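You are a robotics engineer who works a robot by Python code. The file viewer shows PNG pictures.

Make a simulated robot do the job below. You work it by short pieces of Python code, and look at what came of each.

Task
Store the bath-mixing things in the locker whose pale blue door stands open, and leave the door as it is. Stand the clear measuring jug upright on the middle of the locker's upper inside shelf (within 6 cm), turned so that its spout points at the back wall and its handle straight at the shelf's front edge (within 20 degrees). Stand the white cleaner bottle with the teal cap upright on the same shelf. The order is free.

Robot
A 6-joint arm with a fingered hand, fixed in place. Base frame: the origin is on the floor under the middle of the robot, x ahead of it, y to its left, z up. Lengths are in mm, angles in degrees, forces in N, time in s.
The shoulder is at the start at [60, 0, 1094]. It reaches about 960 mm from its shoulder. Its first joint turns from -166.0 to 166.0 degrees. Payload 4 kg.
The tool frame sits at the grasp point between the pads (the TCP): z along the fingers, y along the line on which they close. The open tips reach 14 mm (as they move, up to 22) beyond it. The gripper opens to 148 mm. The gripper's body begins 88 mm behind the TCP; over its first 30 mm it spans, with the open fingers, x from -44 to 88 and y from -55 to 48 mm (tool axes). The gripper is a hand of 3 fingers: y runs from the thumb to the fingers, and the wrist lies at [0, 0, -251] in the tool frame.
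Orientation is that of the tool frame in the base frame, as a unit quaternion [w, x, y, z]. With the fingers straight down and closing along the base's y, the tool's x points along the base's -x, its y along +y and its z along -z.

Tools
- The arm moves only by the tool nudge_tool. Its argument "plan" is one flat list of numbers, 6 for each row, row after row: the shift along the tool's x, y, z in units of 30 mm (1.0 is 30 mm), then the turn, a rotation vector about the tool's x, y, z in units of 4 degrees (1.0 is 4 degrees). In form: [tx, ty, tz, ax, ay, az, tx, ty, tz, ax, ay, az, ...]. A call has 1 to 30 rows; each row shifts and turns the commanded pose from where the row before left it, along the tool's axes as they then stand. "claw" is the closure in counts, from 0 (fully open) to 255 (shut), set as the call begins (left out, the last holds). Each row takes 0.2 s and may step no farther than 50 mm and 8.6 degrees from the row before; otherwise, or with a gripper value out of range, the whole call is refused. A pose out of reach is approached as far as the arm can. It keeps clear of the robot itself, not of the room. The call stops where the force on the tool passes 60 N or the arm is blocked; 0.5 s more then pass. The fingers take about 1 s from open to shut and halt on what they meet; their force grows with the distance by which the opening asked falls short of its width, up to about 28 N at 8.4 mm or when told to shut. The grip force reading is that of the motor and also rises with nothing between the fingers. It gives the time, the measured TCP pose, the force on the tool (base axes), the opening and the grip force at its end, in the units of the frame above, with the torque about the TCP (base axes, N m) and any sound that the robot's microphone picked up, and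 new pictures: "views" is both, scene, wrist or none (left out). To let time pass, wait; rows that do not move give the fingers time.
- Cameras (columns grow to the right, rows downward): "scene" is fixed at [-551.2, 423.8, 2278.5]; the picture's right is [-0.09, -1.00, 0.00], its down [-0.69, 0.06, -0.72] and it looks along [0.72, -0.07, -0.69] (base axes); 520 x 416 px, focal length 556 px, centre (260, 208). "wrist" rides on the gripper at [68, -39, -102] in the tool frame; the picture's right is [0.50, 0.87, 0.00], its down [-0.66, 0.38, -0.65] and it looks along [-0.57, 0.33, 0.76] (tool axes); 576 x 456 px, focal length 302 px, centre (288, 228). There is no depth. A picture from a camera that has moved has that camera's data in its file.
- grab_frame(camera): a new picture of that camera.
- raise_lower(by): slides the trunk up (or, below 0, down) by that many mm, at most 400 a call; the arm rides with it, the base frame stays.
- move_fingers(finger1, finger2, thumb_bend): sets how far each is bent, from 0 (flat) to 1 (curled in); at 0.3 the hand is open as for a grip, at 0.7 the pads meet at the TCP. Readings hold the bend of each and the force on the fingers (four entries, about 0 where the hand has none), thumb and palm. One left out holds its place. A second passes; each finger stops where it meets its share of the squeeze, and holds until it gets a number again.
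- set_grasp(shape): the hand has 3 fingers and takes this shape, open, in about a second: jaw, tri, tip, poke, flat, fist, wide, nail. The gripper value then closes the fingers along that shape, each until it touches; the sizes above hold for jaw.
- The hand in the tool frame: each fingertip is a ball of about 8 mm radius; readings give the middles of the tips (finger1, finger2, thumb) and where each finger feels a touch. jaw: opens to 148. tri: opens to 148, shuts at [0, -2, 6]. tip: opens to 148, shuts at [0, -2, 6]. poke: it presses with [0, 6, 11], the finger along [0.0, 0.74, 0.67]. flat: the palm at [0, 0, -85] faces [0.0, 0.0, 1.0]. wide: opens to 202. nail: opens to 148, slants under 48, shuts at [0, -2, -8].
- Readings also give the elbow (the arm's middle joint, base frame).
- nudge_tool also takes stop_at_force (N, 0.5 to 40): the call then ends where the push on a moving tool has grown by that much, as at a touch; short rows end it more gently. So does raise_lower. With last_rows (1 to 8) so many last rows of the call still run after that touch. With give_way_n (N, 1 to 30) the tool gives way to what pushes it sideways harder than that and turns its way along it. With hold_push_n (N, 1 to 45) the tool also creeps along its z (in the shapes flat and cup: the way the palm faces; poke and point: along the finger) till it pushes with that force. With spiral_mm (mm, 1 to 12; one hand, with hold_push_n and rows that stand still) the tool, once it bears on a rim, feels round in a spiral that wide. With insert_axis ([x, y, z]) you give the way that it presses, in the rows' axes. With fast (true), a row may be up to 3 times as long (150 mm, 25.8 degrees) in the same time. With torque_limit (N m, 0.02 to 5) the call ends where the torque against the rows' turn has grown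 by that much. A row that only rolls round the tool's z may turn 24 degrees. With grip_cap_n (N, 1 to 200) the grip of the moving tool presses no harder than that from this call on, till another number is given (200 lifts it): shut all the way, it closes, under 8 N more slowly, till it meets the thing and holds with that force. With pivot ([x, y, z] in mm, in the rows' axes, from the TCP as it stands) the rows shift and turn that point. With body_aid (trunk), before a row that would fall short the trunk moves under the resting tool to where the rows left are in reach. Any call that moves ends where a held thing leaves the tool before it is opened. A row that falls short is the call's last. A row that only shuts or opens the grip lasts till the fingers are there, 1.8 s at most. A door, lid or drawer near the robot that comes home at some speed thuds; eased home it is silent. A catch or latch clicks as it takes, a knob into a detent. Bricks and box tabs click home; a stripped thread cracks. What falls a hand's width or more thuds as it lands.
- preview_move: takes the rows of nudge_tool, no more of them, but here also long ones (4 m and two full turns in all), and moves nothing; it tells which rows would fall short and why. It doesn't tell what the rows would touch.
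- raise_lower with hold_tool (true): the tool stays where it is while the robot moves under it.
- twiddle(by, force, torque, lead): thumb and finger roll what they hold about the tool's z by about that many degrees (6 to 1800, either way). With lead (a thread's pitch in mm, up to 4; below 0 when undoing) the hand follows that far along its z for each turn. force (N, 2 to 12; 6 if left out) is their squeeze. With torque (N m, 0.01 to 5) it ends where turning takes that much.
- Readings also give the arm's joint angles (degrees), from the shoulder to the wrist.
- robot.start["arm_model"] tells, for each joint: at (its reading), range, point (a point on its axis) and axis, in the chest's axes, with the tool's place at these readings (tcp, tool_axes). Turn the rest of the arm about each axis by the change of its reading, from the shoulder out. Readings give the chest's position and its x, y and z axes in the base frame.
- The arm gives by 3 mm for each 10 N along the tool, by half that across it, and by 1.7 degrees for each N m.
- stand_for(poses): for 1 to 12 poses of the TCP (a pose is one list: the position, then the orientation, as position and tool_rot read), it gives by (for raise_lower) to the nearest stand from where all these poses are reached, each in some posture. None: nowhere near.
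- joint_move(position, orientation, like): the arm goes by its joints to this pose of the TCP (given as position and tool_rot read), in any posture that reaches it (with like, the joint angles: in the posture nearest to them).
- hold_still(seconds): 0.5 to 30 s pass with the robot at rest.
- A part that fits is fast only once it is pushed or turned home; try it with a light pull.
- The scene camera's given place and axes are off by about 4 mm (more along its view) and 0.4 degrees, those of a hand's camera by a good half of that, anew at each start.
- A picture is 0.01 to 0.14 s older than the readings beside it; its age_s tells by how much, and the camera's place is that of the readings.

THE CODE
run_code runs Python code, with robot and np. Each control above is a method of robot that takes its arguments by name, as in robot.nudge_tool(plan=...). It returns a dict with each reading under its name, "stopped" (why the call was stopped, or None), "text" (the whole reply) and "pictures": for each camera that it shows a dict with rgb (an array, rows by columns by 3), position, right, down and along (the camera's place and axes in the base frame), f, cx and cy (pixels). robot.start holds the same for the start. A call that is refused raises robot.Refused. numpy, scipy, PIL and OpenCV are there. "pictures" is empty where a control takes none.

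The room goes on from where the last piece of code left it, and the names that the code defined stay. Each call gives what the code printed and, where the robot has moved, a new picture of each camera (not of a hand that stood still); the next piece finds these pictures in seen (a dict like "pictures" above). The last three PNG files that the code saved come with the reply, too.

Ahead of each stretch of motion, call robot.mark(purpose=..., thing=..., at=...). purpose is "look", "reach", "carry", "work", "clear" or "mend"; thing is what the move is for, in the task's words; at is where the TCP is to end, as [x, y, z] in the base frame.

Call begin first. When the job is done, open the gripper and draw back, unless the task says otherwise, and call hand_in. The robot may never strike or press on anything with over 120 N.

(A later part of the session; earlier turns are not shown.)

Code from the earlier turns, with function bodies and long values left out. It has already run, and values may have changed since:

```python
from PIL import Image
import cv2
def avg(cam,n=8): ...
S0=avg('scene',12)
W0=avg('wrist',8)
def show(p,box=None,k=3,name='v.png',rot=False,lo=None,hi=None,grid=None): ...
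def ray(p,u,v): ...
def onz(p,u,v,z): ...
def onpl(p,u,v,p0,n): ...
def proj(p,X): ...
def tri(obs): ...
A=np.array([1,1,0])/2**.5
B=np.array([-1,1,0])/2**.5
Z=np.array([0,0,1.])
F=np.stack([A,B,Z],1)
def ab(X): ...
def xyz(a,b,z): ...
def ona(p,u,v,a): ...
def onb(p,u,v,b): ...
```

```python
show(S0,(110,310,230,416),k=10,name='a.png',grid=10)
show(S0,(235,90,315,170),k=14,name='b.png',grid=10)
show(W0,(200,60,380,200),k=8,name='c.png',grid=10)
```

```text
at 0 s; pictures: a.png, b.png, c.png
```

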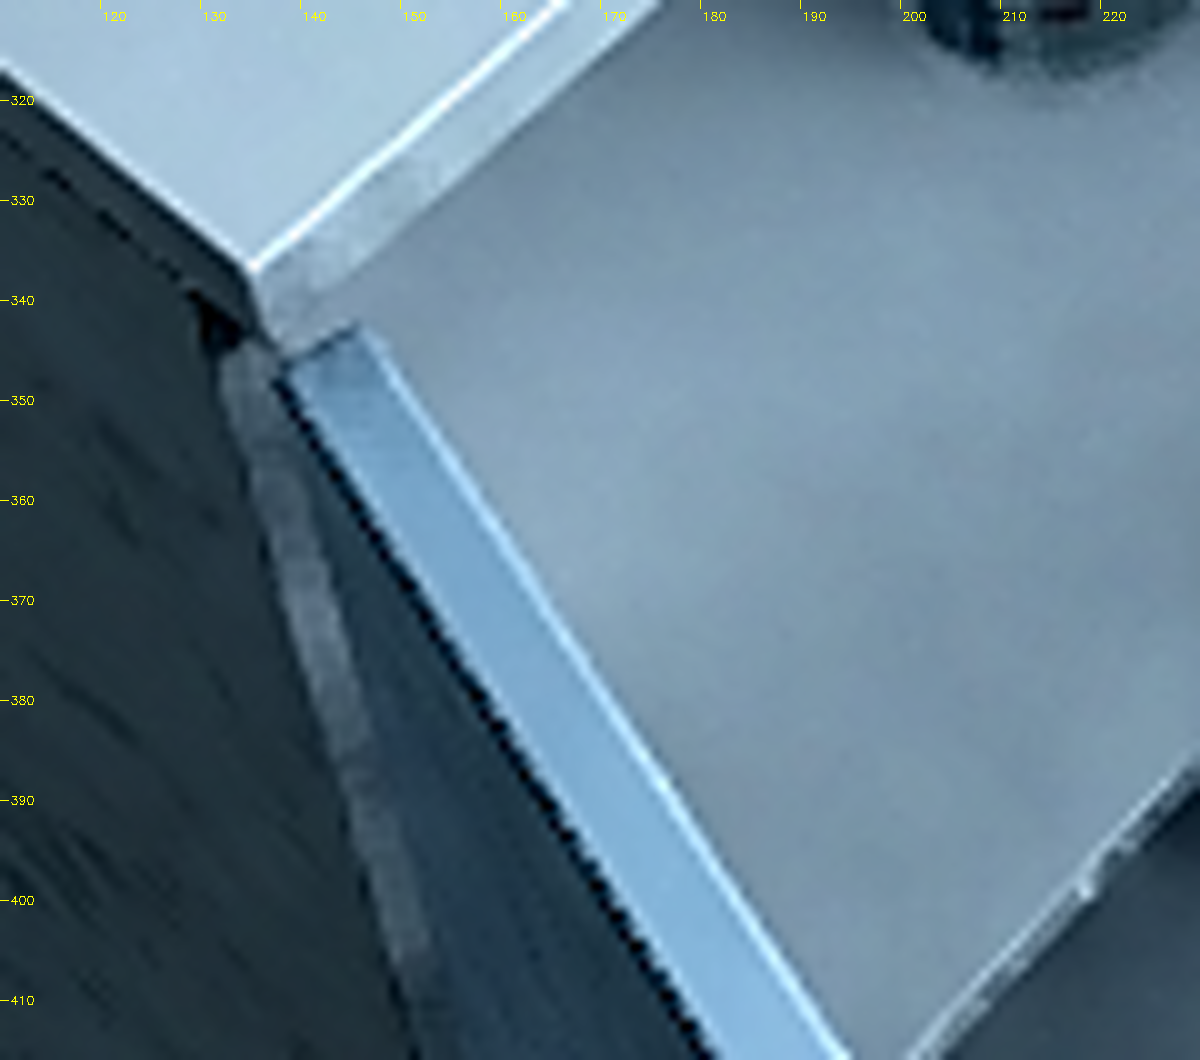

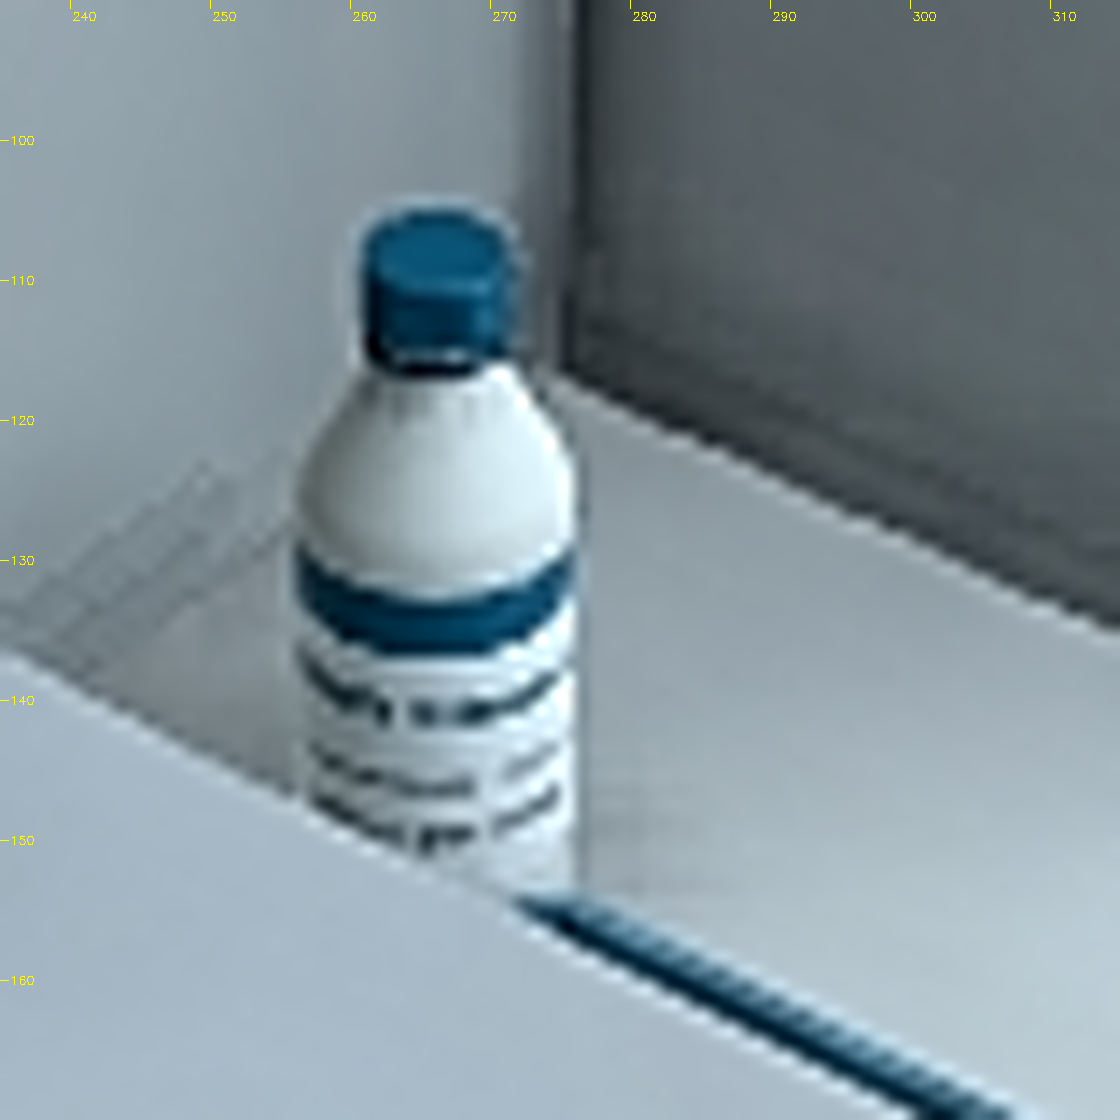

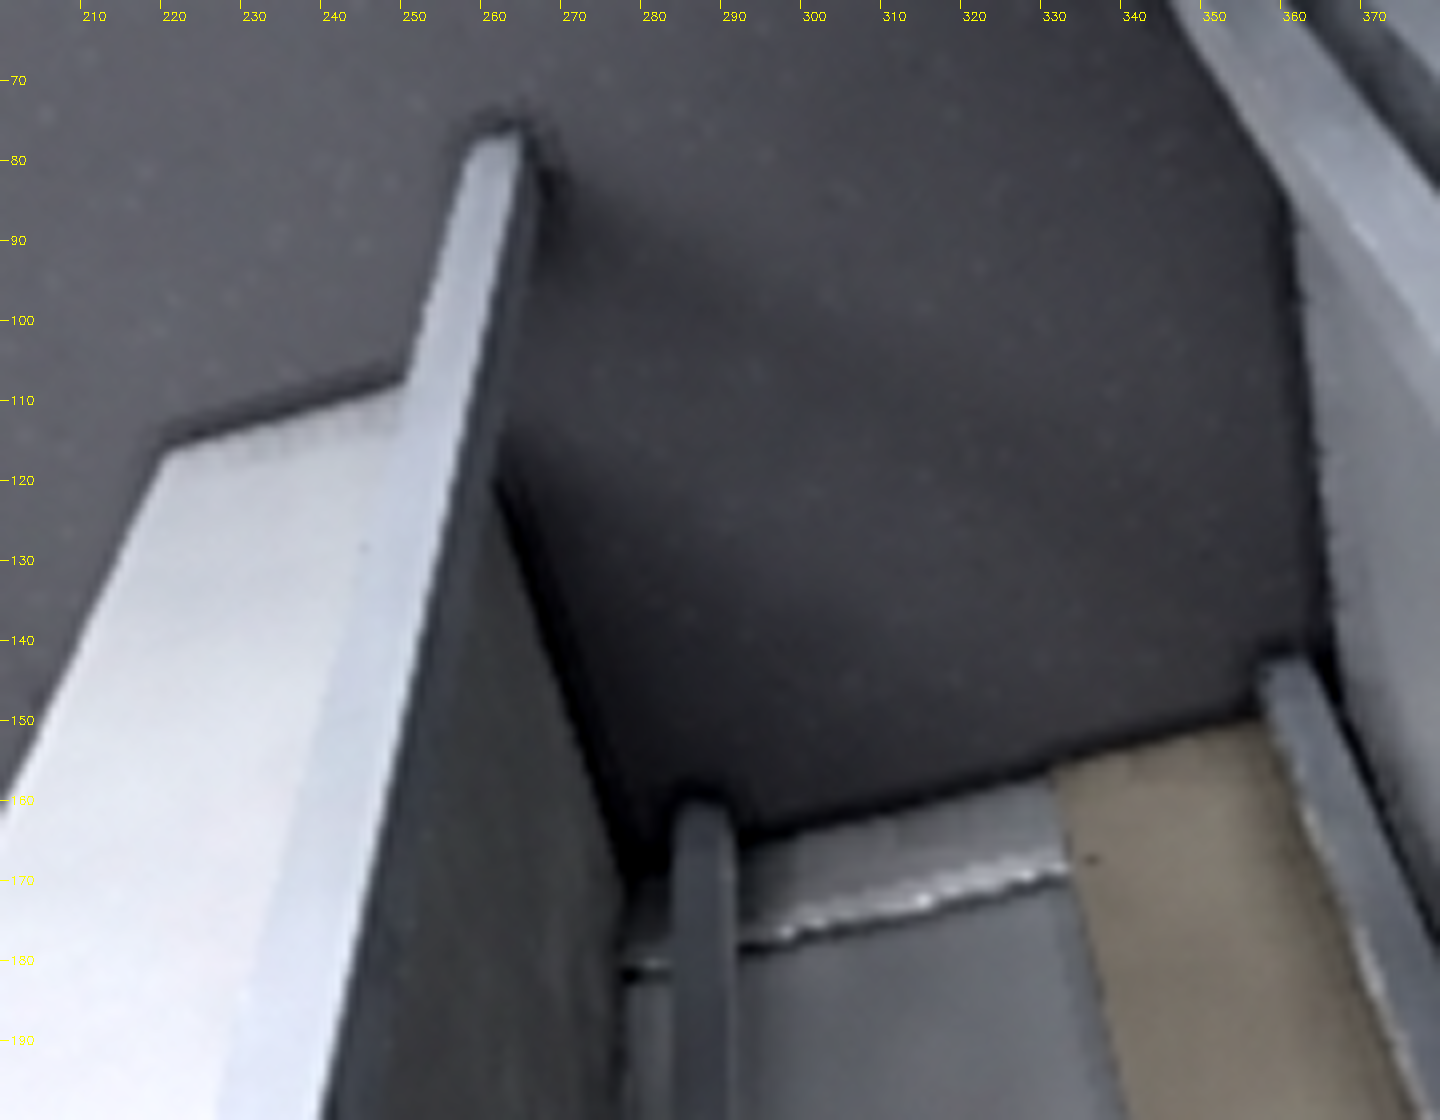

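```python
from scipy.optimize import least_squares
from scipy.spatial.transform import Rotation as Rot
P0=dict(yaw=0,af=400,bRi=-40,bRo=-60,bLo=420,H=1510,at=385,bTR=-65,bTL=435,Hc=1490,aT=390,bTl=-80,bTr=-480,zT=1270,zTu=1247,aL=405,bl1=-470,bl2=-445,bl3=-112,bl4=-87,aP=510,bP=-510,aS=420,zS1=990,zS2=530,aW=830)
def corr(p,x,wrist=False):
    q=dict(p)
    M=np.stack([p['right'],p['down'],p['along']],1)
    M2=M@Rot.from_rotvec(np.radians(x[:3])).as_matrix()
    q['right'],q['down'],q['along']=M2.T
    q['position']=np.array(p['position'])+M@x[3:6]
    return q
cams={'S':S0,'W0':W0}
OBS=[ # cam,u,v,(a,b,z) None = free
('S',317.3,178.6,('at','bTR','H')),('S',135.2,336.8,('at','bTL','H')),('S',170,103.3,('aW','bTR','H')),('S',110,316,(None,'bTL','H')),('S',0,226.7,(None,'bTL','H')),
('S',317.3,186,('at','bTR','Hc')),('S',270,227,('at',None,'Hc')),('S',176,310,('at',None,'Hc')),('S',180,306.5,('at',None,'Hc')),
('S',308.3,195,('af','bRi',None)),('S',300,300,('af','bRi',None)),('S',291.8,415,('af','bRi',None)),('S',314,190,('af','bRo',None)),('S',311.2,230,('af','bRo',None)),
('S',312,251.3,('aT','bTl','zT')),('S',393,171.8,('aT','bTr','zT')),('S',311.8,259,('aT','bTl','zTu')),('S',392.5,178.7,('aT','bTr','zTu')),('S',275,116.7,('aW','bTr','zT')),
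('S',379.5,192,('aL','bl2',None)),('S',342.7,381,('aL','bl2',None)),('S',384.6,188,('aL','bl1',None)),('S',346.5,381,('aL','bl1',None)),
('S',314,258,('aL','bl3',None)),('S',298.7,415,('aL','bl3',None)),
('S',329.8,371.5,('aP','bP',0)),('S',305,355,(None,'bP',0)),('S',340,359,('aP',None,0)),
('S',290,322.7,('aS','bRi','zS1')),('S',200.5,415.5,('aS',None,'zS1')),('S',284.5,402,('aS','bRi','zS2')),('S',270,308.5,(None,'bRi','zS1')),('S',234,284,(None,'bRi','zS1')),
('S',132,347,('af','bLo',None)),('S',151.5,415,('af','bLo',None)),
('W0',360.7,48.3,('af','bRo',0)),('W0',367.3,46.5,('af','bRi',0)),('W0',433.5,130,('af','bRo',None)),('W0',448,130,('af','bRi',None)),('W0',470,171,('af','bRo',None)),
('W0',345.2,52.3,('aL','bl3',0)),('W0',352.5,50.2,('aL','bl4',0)),('W0',416.5,130,('aL','bl4',None)),
('W0',258.7,78,('aL','bl1',0)),('W0',265.3,76.3,('aL','bl2',0)),('W0',240,199,('aL','bl2',None)),('W0',198,402,('aL','bl2',None)),('W0',173,402,('aL','bl1',None)),
('W0',220.7,116,('aP',None,0)),('W0',250.5,107.7,('aP',None,0)),('W0',262,120,(None,'bP',0)),('W0',278,169,(None,'bP',0)),
('W0',400,397.3,('aT',None,'zTu')),('W0',427,395,('aT',None,'zTu')),('W0',570,381.5,('aT',None,'zTu')),('W0',160,422,('aT',None,'zTu')),('W0',570,422.5,('aT',None,'zT')),
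('W0',413,93,('aS',None,'zS2')),('W0',570,50.5,('aS',None,'zS2')),
]
def fit(OBS,P0,verbose=True):
    names=list(P0)
    def un(x): return dict(zip(names,x[:len(names)])),x[len(names):len(names)+6],x[len(names)+6:]
    def res(x):
        P,cs,cw=un(x); Fy=Rot.from_euler('z',P['yaw'],degrees=True).as_matrix()@F
        C={k:corr(p,cs if k[0]=='S' else cw) for k,p in cams.items()}
        r=[]
        for c,u,v,t in OBS:
            X=np.array([0 if e is None else (P[e] if isinstance(e,str) else e) for e in t],float)
            if None in t:
                d=np.array([e is None for e in t],float)
                o,dr=ray(C[c],u,v); n=np.cross(Fy@X-o,Fy@d); n/=np.linalg.norm(n)
                r.append(dr@n*C[c]['f']/0.6)
            else: r+=list((proj(C[c],Fy@X)-[u,v])/0.6)
        r+=list(cs/[.25,.25,.25,3,3,5])+list(cw/[.15,.15,.15,1.5,1.5,2.5])
        r+=[(P[k]-P0[k])/300 for k in names]
        return np.array(r)
    sol=least_squares(res,np.r_[[P0[k] for k in names],np.zeros(12)],loss='soft_l1')
    sd=np.sqrt(np.diag(np.linalg.inv(sol.jac.T@sol.jac)))
    P,cs,cw=un(sol.x)
    if verbose:
        print({k:(round(P[k],1),round(s,1)) for k,s in zip(names,sd)}); print(np.round(cs,2).tolist(),np.round(cw,2).tolist()); print(np.round(sol.fun[:-len(names)],1))
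    return P,cs,cw
P,cs,cw=fit(OBS,P0)
```

```text
{'yaw': (np.float64(0.2), np.float64(0.2)), 'af': (np.float64(393.3), np.float64(2.7)), 'bRi': (np.float64(-47.8), np.float64(2.6)), 'bRo': (np.float64(-68.7), np.float64(2.4)), 'bLo': (np.float64(441.6), np.float64(2.9)), 'H': (np.float64(1529.5), np.float64(3.4)), 'at': (np.float64(378.5), np.float64(3.7)), 'bTR': (np.float64(-55.8), np.float64(4.6)), 'bTL': (np.float64(438.9), np.float64(3.3)), 'Hc': (np.float64(1509.0), np.float64(3.6)), 'aT': (np.float64(391.6), np.float64(3.6)), 'bTl': (np.float64(-82.8), np.float64(4.2)), 'bTr': (np.float64(-473.3), np.float64(6.0)), 'zT': (np.float64(1270.6), np.float64(2.5)), 'zTu': (np.float64(1244.2), np.float64(2.5)), 'aL': (np.float64(405.0), np.float64(3.4)), 'bl1': (np.float64(-473.4), np.float64(3.5)), 'bl2': (np.float64(-444.4), np.float64(3.3)), 'bl3': (np.float64(-116.6), np.float64(3.7)), 'bl4': (np.float64(-87.2), np.float64(3.0)), 'aP': (np.float64(507.9), np.float64(3.9)), 'bP': (np.float64(-515.8), np.float64(4.3)), 'aS': (np.float64(422.1), np.float64(3.2)), 'zS1': (np.float64(989.5), np.float64(5.0)), 'zS2': (np.float64(528.4), np.float64(6.6)), 'aW': (np.float64(817.5), np.float64(5.7))}
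[0.25, -0.1, 0.08, -1.8, 0.02, -1.64] [0.15, 0.0, -0.06, -0.39, -0.35, 0.52]
[ 0.5 -0.3 -0.1  0.1 -0.2  0.4  0.3 -0.7 -0.6 -0.2  0.3 -0.  -0.   0.2
  0.   1.2  0.2  1.3  0.5  0.5  0.7 -0.3 -0.3 -0.3 -1.   0.1  0.  -0.
 -1.7 -0.5 -1.4  1.  -0.4 -0.1 -0.2  0.3 -0.6  0.  -0.8 -1.8  0.9  0.4
 -0.1  0.   0.5  0.3 -0.4 -5.4 -4.4 -7.3 -4.2 -0.2  0.1  0.1  0.5  0.5
  0.9  0.3 -0.4  0.4  0.6  0.6  0.1  0.2 -0.1  0.  -0.1  0.  -0.   0.2
 -0.6 -0.2  0.5  0.4 -0.   0.6 -0.5  1.  -0.4  0.3 -0.6  0.  -0.3  1.
  0.  -0.4 -0.3 -0.2  0.2]
at 0 s; pictures: none, as the robot has not moved
```

```python
OBS=[(c,u,v,(t[0],t[1],'zb') if (c=='W0' and t[0]=='af' and t[2]==0) else t) for c,u,v,t in OBS]
P0['zb']=40
P,cs,cw=fit(OBS,P0)
S=corr(S0,cs)
zS=P['zS1']
print('jug base: near',ab(onz(S,216,318,zS)),'left',ab(onz(S,199,305,zS)),'right',ab(onz(S,232,303,zS)),'centre',ab(onz(S,215.5,304,zS)))
for z in (120,135,150): print('rim',z,ab(onz(S,213,288.5,zS+z)),ab(onz(S,233.7,272,zS+z)),ab(onz(S,248,272.5,zS+z-10)))
print('door',[ab(onz(S,u,v,P['Hc']-3)) for u,v in((138,346.5),(146,342.5),(181.5,415.5),(195,415.5))])
zT=P['zT']
print('bin',ab(onz(S,327,216.5,zT)),ab(onz(S,311,231,zT)))
for h in(100,115,130): print(h,ab(onz(S,331.5,182.5,zT+h)),ab(onz(S,276,153.8,zT+h)))
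for h in(160,180,200,220): 
    X=onz(S,266.2,108,zT+h); print('bottle',h,ab(X),proj(S,X-[0,0,h]),20*np.dot(X-S['position'],S['along'])/556)
```

```text
{'yaw': (np.float64(0.2), np.float64(0.2)), 'af': (np.float64(392.9), np.float64(2.3)), 'bRi': (np.float64(-48.4), np.float64(2.6)), 'bRo': (np.float64(-70.2), np.float64(2.2)), 'bLo': (np.float64(440.1), np.float64(2.7)), 'H': (np.float64(1529.9), np.float64(3.4)), 'at': (np.float64(379.2), np.float64(3.3)), 'bTR': (np.float64(-57.9), np.float64(4.4)), 'bTL': (np.float64(436.8), np.float64(3.1)), 'Hc': (np.float64(1509.3), np.float64(3.6)), 'aT': (np.float64(392.5), np.float64(3.1)), 'bTl': (np.float64(-84.5), np.float64(4.0)), 'bTr': (np.float64(-474.9), np.float64(5.7)), 'zT': (np.float64(1271.6), np.float64(2.4)), 'zTu': (np.float64(1245.1), np.float64(2.4)), 'aL': (np.float64(407.8), np.float64(2.6)), 'bl1': (np.float64(-475.3), np.float64(2.8)), 'bl2': (np.float64(-445.9), np.float64(2.6)), 'bl3': (np.float64(-119.0), np.float64(3.1)), 'bl4': (np.float64(-87.4), np.float64(3.0)), 'aP': (np.float64(511.5), np.float64(3.3)), 'bP': (np.float64(-517.8), np.float64(3.8)), 'aS': (np.float64(423.0), np.float64(3.0)), 'zS1': (np.float64(992.4), np.float64(4.9)), 'zS2': (np.float64(533.6), np.float64(6.4)), 'aW': (np.float64(818.7), np.float64(5.3)), 'zb': (np.float64(77.5), np.float64(9.0))}
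[0.31, -0.16, 0.1, 0.05, -0.45, -0.36] [-0.01, -0.03, -0.01, 0.04, -0.12, 0.22]
[ 0.6 -0.4 -0.1  0.1 -0.3  0.6  0.3 -0.6 -0.5 -0.2  0.3 -0.  -0.  -0.
 -0.4  0.6 -0.4  0.6  0.4  0.5  0.8 -0.3 -0.3 -0.4 -0.9  0.1 -0.1  0.1
 -0.8 -0.4 -0.6  1.   0.4  0.  -0.4  0.4 -0.4 -0.  -1.  -1.9  0.7  0.5
 -0.3  0.1  0.6  0.3 -0.4  0.1  0.3 -0.9  0.3 -0.1  0.9  0.  -0.3  0.1
  1.  -0.4 -0.7 -0.1  0.3  0.2 -0.3  0.   0.   0.1 -0.   0.1 -0.3  0.1
 -0.6 -0.2  0.4  0.5 -0.   0.7 -0.3  1.3 -0.6  0.4  0.  -0.1 -0.1 -0.1
 -0.2 -0.1  0.  -0.1  0.1]
jug base: near [587.4  73.5 992.4] left [654.8  72.  992.4] right [587.4   7.  992.4] centre [621.1  39.5 992.4]
rim 120 [ 594.2   67.6 1112.4] [ 589.7   -9.3 1112.4] [ 564.2  -38.9 1102.4]
rim 135 [ 585.4   75.6 1127.4] [ 580.9   -0.3 1127.4] [ 555.9  -29.6 1117.4]
rim 150 [ 576.6   83.6 1142.4] [ 572.2    8.7 1142.4] [ 547.5  -20.3 1132.4]
door [array([ 375.4,  439.1, 1506.3]), array([ 371.1,  425.9, 1506.3]), array([ 239.3,  475.4, 1506.3]), array([ 224.3,  462.9, 1506.3])]
bin [ 434.8 -206.1 1271.6] [ 436.  -137.6 1271.6]
100 [ 443.1 -223.5 1371.6] [ 621.1 -225.6 1371.6]
115 [ 434.3 -208.4 1386.6] [ 609.3 -210.5 1386.6]
130 [ 425.4 -193.3 1401.6] [ 597.5 -195.4 1401.6]
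bottle 160 [ 720.1 -305.4 1431.6] [265.9 154.4] 54.429599341602305
bottle 180 [ 701.  -281.9 1451.6] [265.9 161. ] 53.14507641382377
bottle 200 [ 681.9 -258.4 1471.6] [265.9 167.7] 51.86055348604524
bottle 220 [ 662.8 -235.  1491.6] [265.8 174.5] 50.57603055826671
at 0 s; pictures: none, as the robot has not moved
```

```python
def q2R(q): return Rot.from_quat([q[1],q[2],q[3],q[0]]).as_matrix()
def R2q(R):
    q=Rot.from_matrix(R).as_quat(); return [q[3],q[0],q[1],q[2]]
R0=q2R(robot.start['tool_rot']); p0=np.array(robot.start['position'])
camT=dict(position=R0.T@(W0['position']-p0),right=R0.T@W0['right'],down=R0.T@W0['down'],along=R0.T@W0['along'],f=W0['f'],cx=288,cy=228)
print({k:np.round(v,3).tolist() for k,v in camT.items()})
for t in robot.start['fingertips']: print(proj(camT,t))
er=np.array([np.cos(np.pi/6),.5,0]); et=np.array([.5,-np.cos(np.pi/6),0])
for n,(u,v) in dict(distal=(1513,347),mid=(1577,575)).items():
    for off in(0,8,11):
        X=onpl(camT,u/3,v/3,et*off,et); print(n,off,round(X@er,1),round(X[2],1))
# far finger: its plane holds the camera, so only widths
print('inner outline')
for u,v in((1500,222),(1400,280),(1381,340),(1425,430),(1428,520),(1440,600),(1430,690),(1380,850),(1330,1020),(1303,1110),(1265,1250)):
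    X=onpl(camT,u/3,v/3,et*0,et); print((u,v),round(X@er,1),round(X[2],1))
print('outer')
for u,v in((1635,330),(1670,500),(1725,690),(1700,1050),(1680,1280)):
    X=onpl(camT,u/3,v/3,et*0,et); print((u,v),round(X@er,1),round(X[2],1))
show(S0,(340,140,520,416),k=5,name='a.png',grid=20)
```

```text
{'position': [69.882, -41.16, -102.9], 'right': [0.498, 0.867, -0.0], 'down': [-0.656, 0.377, -0.654], 'along': [-0.567, 0.326, 0.757], 'f': 301.9, 'cx': 288, 'cy': 228}
[486.  112.4]
[288.7 311.4]
[ 91.9 113.8]
distal 0 84.8 0.6
distal 8 79.7 -11.2
distal 11 77.8 -15.5
mid 0 71.9 -36.1
mid 8 68.2 -43.7
mid 11 66.9 -46.5
inner outline
(1500, 222) 97.1 28.7
(1400, 280) 83.7 26.7
(1381, 340) 76.2 14.6
(1425, 430) 72.0 -7.2
(1428, 520) 65.9 -21.6
(1440, 600) 62.0 -32.9
(1430, 690) 56.7 -42.8
(1380, 850) 46.9 -56.7
(1330, 1020) 38.4 -68.9
(1303, 1110) 34.4 -74.5
(1265, 1250) 29.2 -82.4
outer
(1635, 330) 93.3 -6.0
(1670, 500) 81.6 -31.5
(1725, 690) 73.1 -52.2
(1700, 1050) 57.2 -76.1
(1680, 1280) 49.8 -87.0
at 0 s; pictures: a.png
```

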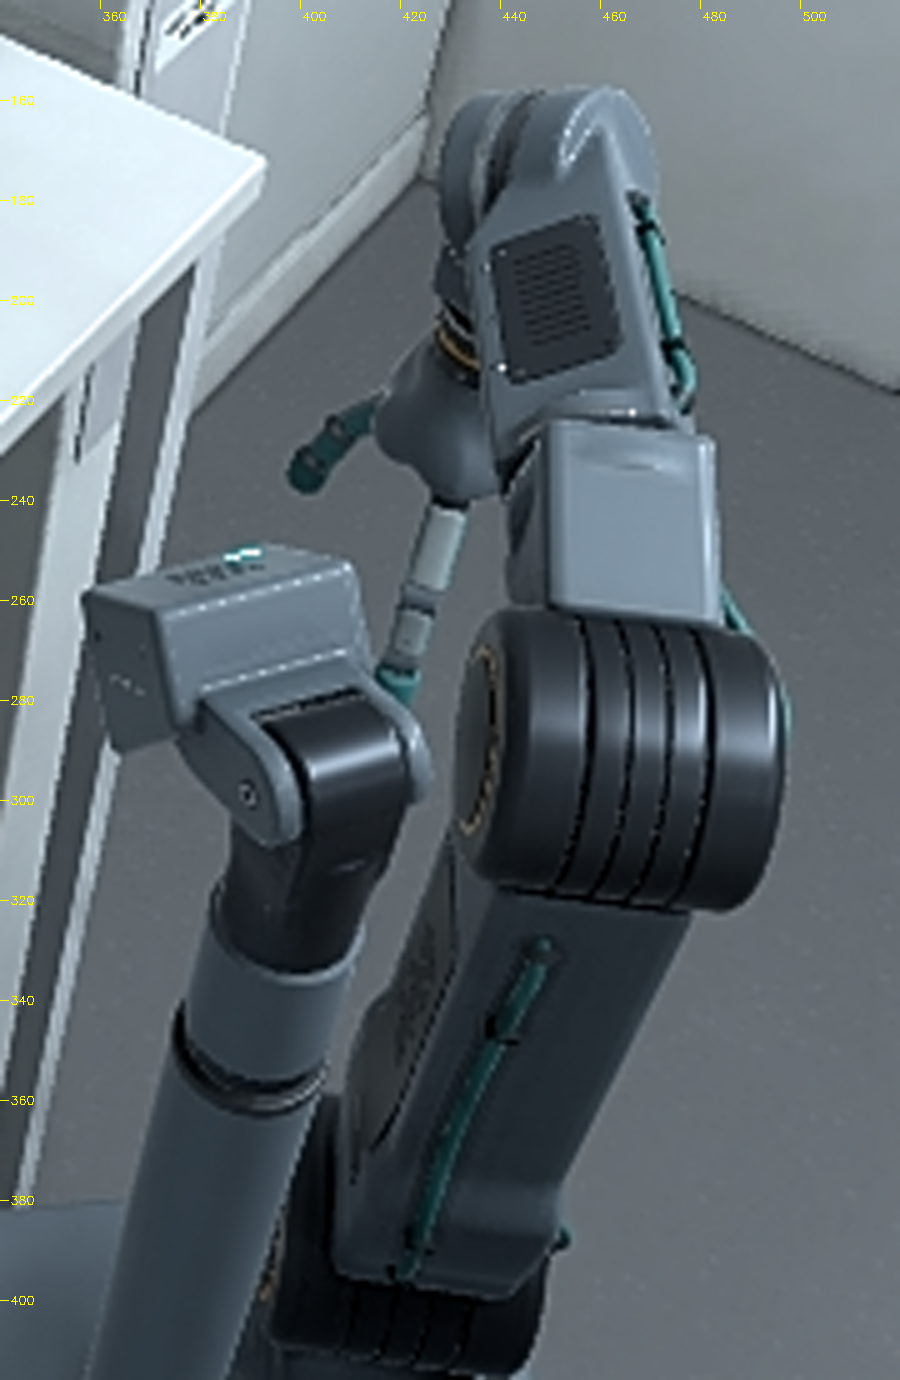

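```python
AM=robot.start['arm_model']
q_at=np.array(AM['at']); PT=np.array(AM['point']); AX=np.array(AM['axis']); RNG=np.array(AM['range'])
AXn=np.array([a/np.linalg.norm(a) if np.linalg.norm(a)>0 else a for a in AX])
chest0=np.array(robot.start['chest position']); 
Rt0=np.array(AM['tool_axes']).T; U,_,Vt=np.linalg.svd(Rt0); Rt0=U@Vt
def fkall(q,cz=None):
    c=np.array([0,0.7,1093.8 if cz is None else cz-1.1])
    R=np.eye(3); t=np.zeros(3); out=[]
    for i in range(7):
        Ri=Rot.from_rotvec(AXn[i]*np.radians(q[i]-q_at[i])).as_matrix()
        t=t+R@(PT[i]-Ri@PT[i]); R=R@Ri
        out.append((R.copy(),t+c))
    return out
def fk(q,cz=None):
    R,t=fkall(q,cz)[-1]; return R@np.array(AM['tcp'])+t, R@Rt0
def jpts(q,cz=None):
    T=fkall(q,cz); return np.array([R@PT[i]+t for i,(R,t) in enumerate(T)])
print(fk(q_at))
J=jpts(q_at)
box=(340,140,520,416);k=5
a=show(S0,box,k=k,name='a.png',grid=20)
def dot(a,X,cam,box,k,col=(255,0,0),r=3):
    u=(proj(cam,X)-box[:2])*k; cv2.circle(a,(int(u[0]),int(u[1])),r,col,-1)
lat=AXn[1]
for X in (J[1],J[3],J[4],(J[4]+J[5])/2,J[5],J[6],p0):
    dot(a,X,S,box,k)
    for s in(-60,-40,40,60): dot(a,X+lat*s,S,box,k,(255,255,0),2)
for s in(-60,-30,30,60): dot(a,J[5]+AXn[5]*s,S,box,k,(0,255,0),2)
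for t in robot.start['fingertips']: dot(a,p0+R0@t,S,box,k,(255,0,255),2)
dot(a,W0['position'],S,box,k,(0,0,255),3)
Image.fromarray(a).save('a.png')
```

```text
(array([ 333.8,  -72.9, 1241.1]), array([[-1.,  0., -0.],
       [ 0.,  1.,  0.],
       [ 0.,  0., -1.]]))
at 0 s; pictures: a.png
```

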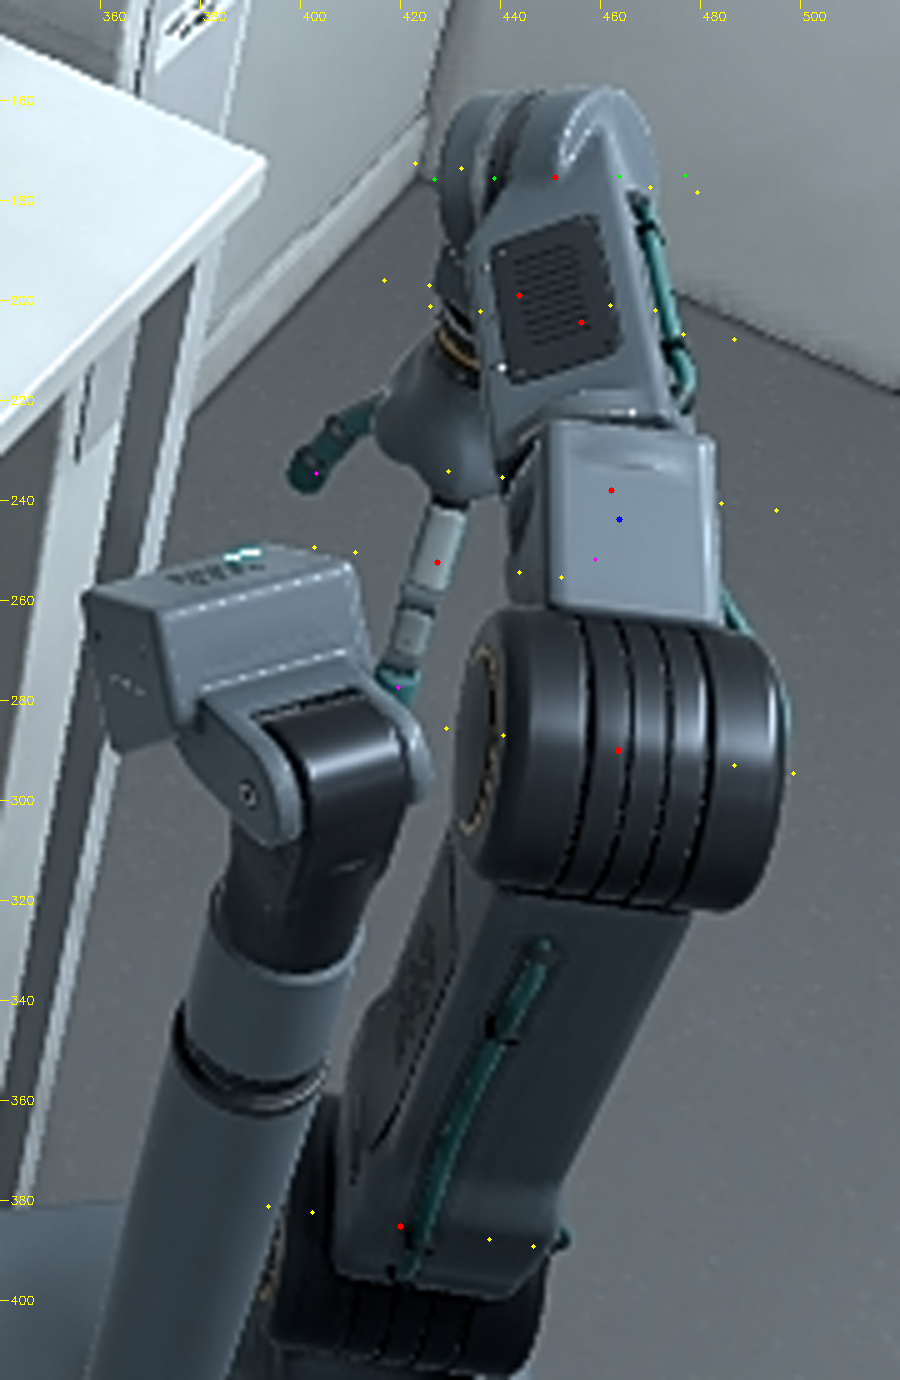

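```python
from scipy.interpolate import CubicSpline, PchipInterpolator
from scipy.spatial.transform import Slerp, RotationSpline
ACT=[0,1,3,4,5,6]
def ik(p,R,q0,cz=None):
    q=np.array(q0,float)
    for it in range(60):
        T=fkall(q,cz); pe=T[-1][0]@np.array(AM['tcp'])+T[-1][1]; Re=T[-1][0]@Rt0
        e=np.r_[p-pe,200*Rot.from_matrix(R@Re.T).as_rotvec()]
        if np.linalg.norm(e)<0.05: break
        Jm=np.zeros((6,6))
        for k,i in enumerate(ACT):
            ax=T[i][0]@AXn[i]; pt=T[i][0]@PT[i]+T[i][1]
            Jm[:,k]=np.r_[np.cross(ax,pe-pt),200*ax]
        dq=Jm.T@np.linalg.solve(Jm@Jm.T+25*np.eye(6),e)
        dq*=min(1,0.3/np.abs(dq).max())
        q[ACT]+=np.degrees(dq)
    return q,np.linalg.norm(e)
BOX=dict(sideR=([391,-71,0],[820,-48,1510]),sideL=([391,419,0],[820,441,1510]),top=([378,-71,1508],[820,441,1531]),shelf=([421,-48,975],[820,420,993]),back=([805,-71,0],[900,441,1531]),wall=([818,-2000,0],[900,1000,2500]),
 table=([391,-476,1244],[820,-84,1272]),pillar=([510,-700,0],[820,-516,2500]),bin=([428,-214,1272],[640,-90,1392]),door=([0,424,80],[385,600,1508]),legR=([406,-476,0],[438,-445,1245]),legL=([406,-119,0],[438,-87,1245]))
def hand_spheres(rt=82):
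    sp=[]
    for ang in(30,150,270):
        e=np.array([np.cos(np.radians(ang)),np.sin(np.radians(ang)),0])
        for r,z,rad in((rt,6+(82-rt)*.25 if rt>45 else 13,9),(35+(rt-35)*.96,-11,10),(35+(rt-35)*.72,-44,12),(35+(rt-35)*.36,-70,12),(32,-97,15)):
            sp.append((e*r+[0,0,z],rad,'finger'))
    sp+=[(np.array([0,0,z]),45,'hand') for z in(-125,-160,-200)]
    sp+=[(np.array([70,-41,-108.]),20,'cam'),(np.array([50,-29,-120.]),22,'cam')]
    return sp
def spheres(q,cz=None,rt=82):
    J=jpts(q,cz); p,R=fk(q,cz); out=[(p+R@c,r,n) for c,r,n in hand_spheres(rt)]
    out.append((J[5],50,'wrist'))
    for t in np.linspace(0,1,7): out.append((J[4]+(J[5]-J[4])*t,43,'forearm'))
    lat=fkall(q,cz)[3][0]@AXn[3]
    for s in(-20,20): out.append((J[3]+lat*s,52,'elbow'))
    for t in(.33,.66): out.append((J[3]+(J[4]-J[3])*t,45,'forearm'))
    for t in np.linspace(0,.85,7): out.append((J[1]+(J[3]-J[1])*t,55,'upper'))
    return out
def clear(sp,skip=()):
    res={}
    for c,r,n in sp:
        X=ab(c)
        for k,(lo,hi) in BOX.items():
            if k in skip: continue
            d=np.linalg.norm(np.maximum(0,np.maximum(np.array(lo)-X,X-np.array(hi))))-r
            if d<res.get((n,k),1e9): res[(n,k)]=d
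    return sorted(((round(d),)+k for k,d in res.items()))
def Rdown(th):
    # thumb direction th: degrees from -b toward -a
    t=np.radians(th); y=-(-B*np.cos(t)-A*np.sin(t)); z=-Z
    return np.stack([np.cross(y,z),y,z],1)
def path(ps,Rs,vmax=30,wmax=5,n=None,ease=True):
    ps=np.array(ps,float); rs=Rot.from_matrix(np.array(Rs))
    seg=np.maximum(np.linalg.norm(np.diff(ps,axis=0),axis=1)/vmax,np.degrees((rs[:-1].inv()*rs[1:]).magnitude())/wmax)
    s=np.r_[0,np.cumsum(seg)]
    sp=PchipInterpolator(s,ps@F); 
    rv=(rs[0].inv()*rs).as_rotvec(); rp=PchipInterpolator(s,rv)
    if n is None: n=int(np.ceil(s[-1]))+(2 if ease else 0)
    w=np.ones(n)
    if ease and n>=4: w[0]=w[-1]=.35; w[1]=w[-2]=.75
    u=np.cumsum(w)/w.sum()*s[-1]
    return [(F@sp(x),(rs[0]*Rot.from_rotvec(rp(x))).as_matrix()) for x in u]
def rows(poses,p,R):
    out=[]
    for p2,R2 in poses:
        out+=list(R.T@(p2-p)/30)+list(np.degrees(Rot.from_matrix(R.T@R2).as_rotvec())/4); p,R=p2,R2
    return [float(x) for x in out]
last=robot.start
def cur(): return np.array(last['position'],float),q2R(last['tool_rot'])
def check(poses,q=None,cz=None,rt=82,skip=(),every=1,extra=None):
    q=np.array(last['joint angles'] if q is None else q,float); cz=last['chest position'][2] if cz is None else cz
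    for i,(p,R) in enumerate(poses):
        q,e=ik(p,R,q,cz)
        if i%every==0 or i==len(poses)-1:
            sp=spheres(q,cz,rt)+([(p+R@c,r,n) for c,r,n in extra] if extra else [])
            lim='LIM' if np.any((q<RNG[:,0]-.01)|(q>RNG[:,1]+.01)) else ''
            print(i,np.round(ab(p)),np.round(q),'ERR%.0f'%e if e>1 else '',lim,clear(sp,skip)[:3])
    return q
p,R=cur()
pl=path([p,xyz(245,-150,1215),xyz(275,-10,1190),xyz(340,80,1178),xyz(440,100,1175)],[R,Rdown(53),Rdown(62),Rdown(70),Rdown(75)],vmax=35)
check(pl)
print(robot.preview_move(plan=rows(pl,p,R))['text'])
print('chest corner',tri([(S,323.5,384),(W0,533.5,50)]))
```

```text
0 [ 190. -277. 1238.] [  13.  -11.    0.  107.  -31.  101. -133.]   [(113, 'finger', 'table'), (173, 'finger', 'bin'), (175, 'hand', 'table')]
1 [ 202. -255. 1234.] [   8.  -13.    0.  109.  -31.  100. -127.]   [(102, 'finger', 'table'), (154, 'finger', 'bin'), (163, 'hand', 'table')]
2 [ 217. -225. 1229.] [   1.  -15.    0.  112.  -30.   99. -118.]   [(88, 'finger', 'table'), (134, 'finger', 'bin'), (147, 'hand', 'table')]
3 [ 230. -195. 1223.] [  -6.  -16.    0.  114.  -30.   98. -109.]   [(77, 'finger', 'table'), (119, 'finger', 'bin'), (133, 'hand', 'table')]
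4 [ 241. -164. 1217.] [-14. -17.   0. 116. -30.  97. -99.]   [(68, 'finger', 'table'), (108, 'finger', 'legL'), (111, 'finger', 'bin')]
5 [ 250. -132. 1212.] [-22. -18.   0. 118. -29.  96. -88.]   [(61, 'finger', 'table'), (85, 'finger', 'legL'), (99, 'wrist', 'top')]
6 [ 256.  -99. 1205.] [-30. -19.   0. 120. -29.  95. -77.]   [(59, 'finger', 'table'), (69, 'finger', 'legL'), (79, 'finger', 'sideR')]
7 [ 262.  -65. 1199.] [-39. -19.   0. 121. -28.  93. -66.]   [(57, 'finger', 'sideR'), (57, 'finger', 'table'), (63, 'finger', 'legL')]
8 [ 268.  -33. 1194.] [-47. -18.   0. 121. -27.  92. -55.]   [(43, 'finger', 'sideR'), (54, 'finger', 'table'), (59, 'finger', 'legL')]
9 [ 278.   -2. 1189.] [-55. -16.   0. 121. -27.  90. -44.]   [(35, 'finger', 'sideR'), (60, 'finger', 'table'), (63, 'finger', 'legL')]
10 [ 294.   30. 1184.] [-61. -13.   0. 119. -26.  88. -35.]   [(34, 'finger', 'sideR'), (61, 'wrist', 'top'), (68, 'forearm', 'top')]
11 [ 314.   60. 1181.] [-66.  -8.   0. 115. -25.  86. -27.]   [(49, 'wrist', 'top'), (50, 'finger', 'sideR'), (56, 'forearm', 'top')]
12 [ 338.   79. 1178.] [-67.  -4.   0. 112. -25.  86. -23.]   [(39, 'wrist', 'top'), (46, 'forearm', 'top'), (66, 'finger', 'sideR')]
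13 [ 366.   89. 1177.] [-67.   0.   0. 107. -25.  86. -21.]   [(32, 'wrist', 'top'), (39, 'forearm', 'top'), (74, 'finger', 'sideR')]
14 [ 399.   97. 1176.] [-66.   5.   0. 102. -25.  87. -21.]   [(29, 'forearm', 'top'), (32, 'wrist', 'top'), (79, 'finger', 'sideR')]
15 [ 426.  100. 1175.] [-65.   9.   0.  97. -26.  88. -21.]   [(22, 'forearm', 'top'), (32, 'wrist', 'top'), (81, 'finger', 'sideR')]
16 [ 440.  100. 1175.] [-65.  11.   0.  94. -26.  89. -21.]   [(21, 'forearm', 'top'), (32, 'wrist', 'top'), (80, 'forearm', 'sideR')]
every row is in reach
fingertips at the last pose, as now bent (base frame): [[200.0, 453.0, 1169.0], [323.0, 381.0, 1169.0], [200.0, 311.0, 1169.0]]
chest corner (array([179.7, 190.7, 914. ]), [array([0.3, 0.3]), array([-0.1,  1. ])])
at 0 s; pictures: scene, wrist
```

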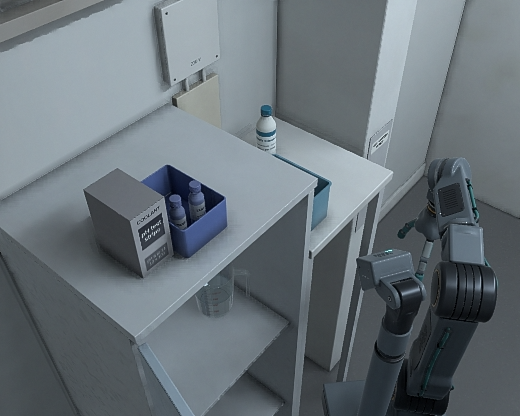

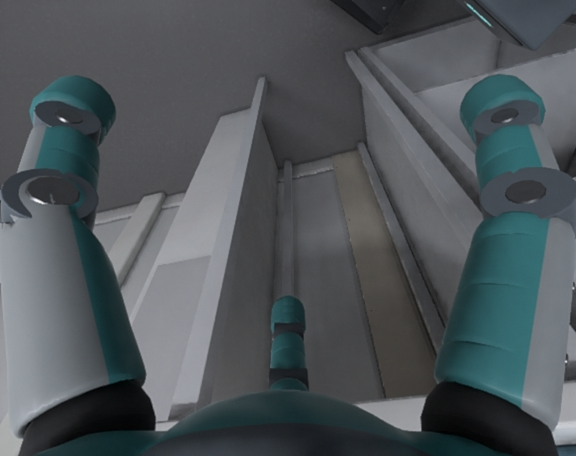

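```python
def camat(p,R):
    return dict(position=p+R@camT['position'],right=R@camT['right'],down=R@camT['down'],along=R@camT['along'],f=camT['f'],cx=288,cy=228)
def circ(c,r,n=48): 
    t=np.linspace(0,2*np.pi,n+1); return np.asarray(c)+r*np.stack([np.cos(t),np.sin(t),0*t],1)
def poly(a,cam,X,col=(255,0,0),box=(0,0),k=1,th=1):
    X=np.asarray(X,float); 
    if len(X)==2: X=np.linspace(X[0],X[1],40)
    ok=(X-cam['position'])@cam['along']>15
    if ok.sum()<2: return
    u=(proj(cam,X[ok])-np.array(box[:2]))*k
    cv2.polylines(a,[np.round(u*16).astype(np.int32)],False,col,th,cv2.LINE_AA,4)
ims=[]
for (a_,b_,th) in((400,95,72),(400,130,75),(440,100,70),(440,100,62)):
    a=np.ascontiguousarray(W0['rgb'].astype(np.uint8)); c=camat(xyz(a_,b_,1168),Rdown(th))
    poly(a,c,circ(xyz(621,40,992),48)); poly(a,c,circ(xyz(621,40,1127),55)); poly(a,c,[xyz(556,-30,1117),xyz(556,-30,1030)])
    for s in([xyz(423,-48,992),xyz(810,-48,992)],[xyz(810,420,992),xyz(810,-48,992)],[xyz(423,-48,992),xyz(423,420,992)],[xyz(393,-48,500),xyz(393,-48,1400)]): poly(a,c,s,(255,255,0))
    ims.append(a)
Image.fromarray(np.vstack([np.hstack(ims[:2]),np.hstack(ims[2:])])).save('a.png')
```

```text
at 0 s; pictures: a.png
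```

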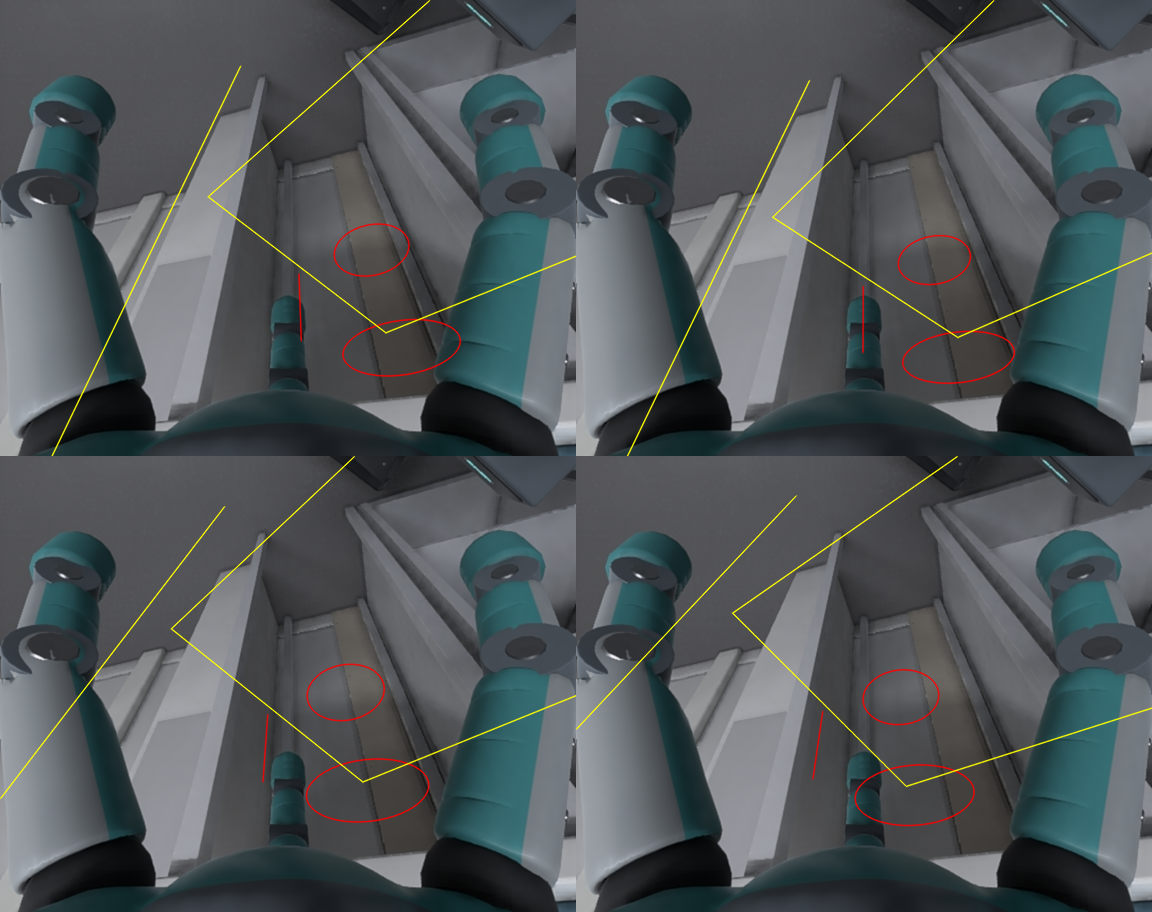

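```python
LOG=[]
def go(poses,**kw):
    global last
    p,R=cur()
    last=robot.nudge_tool(plan=rows(poses,p,R),**kw); LOG.append(last); rep(); return last
def rep():
    p,R=cur()
    print('t',last['t'],'stopped',last['stopped'],'ab',ab(p),'z-axis',np.round(ab(R[:,2]),3).tolist(),'y-axis',np.round(ab(R[:,1]),3).tolist())
    print({k:last.get(k) for k in('force','wrist_torque','finger_gap','grasp_force','bend','finger forces','fingertips','joint angles','chest position')})
    extra=[l for l in last['text'].split('\n') if l.split(':')[0] not in('t','position','tool_rot','force','wrist_torque','finger_gap','grasp_force','shape','bend','finger forces','fingertips','joint angles','elbow','trunk travel left (down, up)','chest position','chest axes')]
    if extra: print(extra)
p,R=cur()
pl=path([p,xyz(240,-150,1212),xyz(268,-10,1185),xyz(335,75,1172),xyz(435,95,1168)],[R,Rdown(52),Rdown(59),Rdown(65),Rdown(69)],vmax=35)
check(pl,every=3)
robot.mark(purpose='reach',thing='clear measuring jug',at=xyz(435,95,1168).tolist())
go(pl,stop_at_force=None) if False else go(pl)
W1=avg('wrist',8); S1=avg('scene',6)
show(W1,k=3,name='a.png',grid=50)
```

```text
0 [ 190. -277. 1238.] [  13.  -11.    0.  107.  -31.  101. -134.]   [(114, 'finger', 'table'), (173, 'finger', 'bin'), (176, 'hand', 'table')]
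3 [ 226. -194. 1221.] [  -5.  -17.    0.  115.  -30.   98. -110.]   [(80, 'finger', 'table'), (123, 'finger', 'bin'), (136, 'finger', 'legL')]
6 [ 250.  -99. 1202.] [-30. -20.   0. 121. -28.  94. -79.]   [(65, 'finger', 'table'), (73, 'finger', 'legL'), (81, 'finger', 'sideR')]
9 [ 270.   -4. 1184.] [-55. -17.   0. 122. -26.  89. -47.]   [(40, 'finger', 'sideR'), (66, 'finger', 'table'), (68, 'finger', 'legL')]
12 [ 334.   75. 1172.] [-67.  -5.   0. 113. -24.  84. -28.]   [(46, 'wrist', 'top'), (53, 'forearm', 'top'), (67, 'finger', 'sideR')]
15 [ 422.   95. 1168.] [-65.   8.   0.  99. -25.  86. -27.]   [(28, 'forearm', 'top'), (39, 'wrist', 'top'), (81, 'forearm', 'sideR')]
16 [ 435.   95. 1168.] [-64.  10.   0.  97. -25.  87. -27.]   [(26, 'forearm', 'top'), (39, 'wrist', 'top'), (78, 'forearm', 'sideR')]
t 4.6 stopped None ab [ 435.3   97.  1168.9] z-axis [-0.003, 0.001, -1.0] y-axis [0.934, 0.358, -0.002]
{'force': [0.4, 0.4, 0.0], 'wrist_torque': [0.01, -0.02, 0.02], 'finger_gap': 147.8, 'grasp_force': 0.0, 'bend': [0.3, 0.3, 0.3], 'finger forces': [0.0, 0.0, 0.0, 0.1, 0.0, 0.0], 'fingertips': [[71.1, 40.4, 6.5], [-70.8, 40.2, 5.6], [0.1, -82.4, 6.2]], 'joint angles': [-64.3, 10.2, 0.0, 96.5, -25.4, 87.3, -27.3], 'chest position': [-0.0, 0.5, 1093.9]}
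["joints allow a turn about the tool's z of: [200.0, -140.0]"]
at 5 s; pictures: scene, wrist, a.png
```

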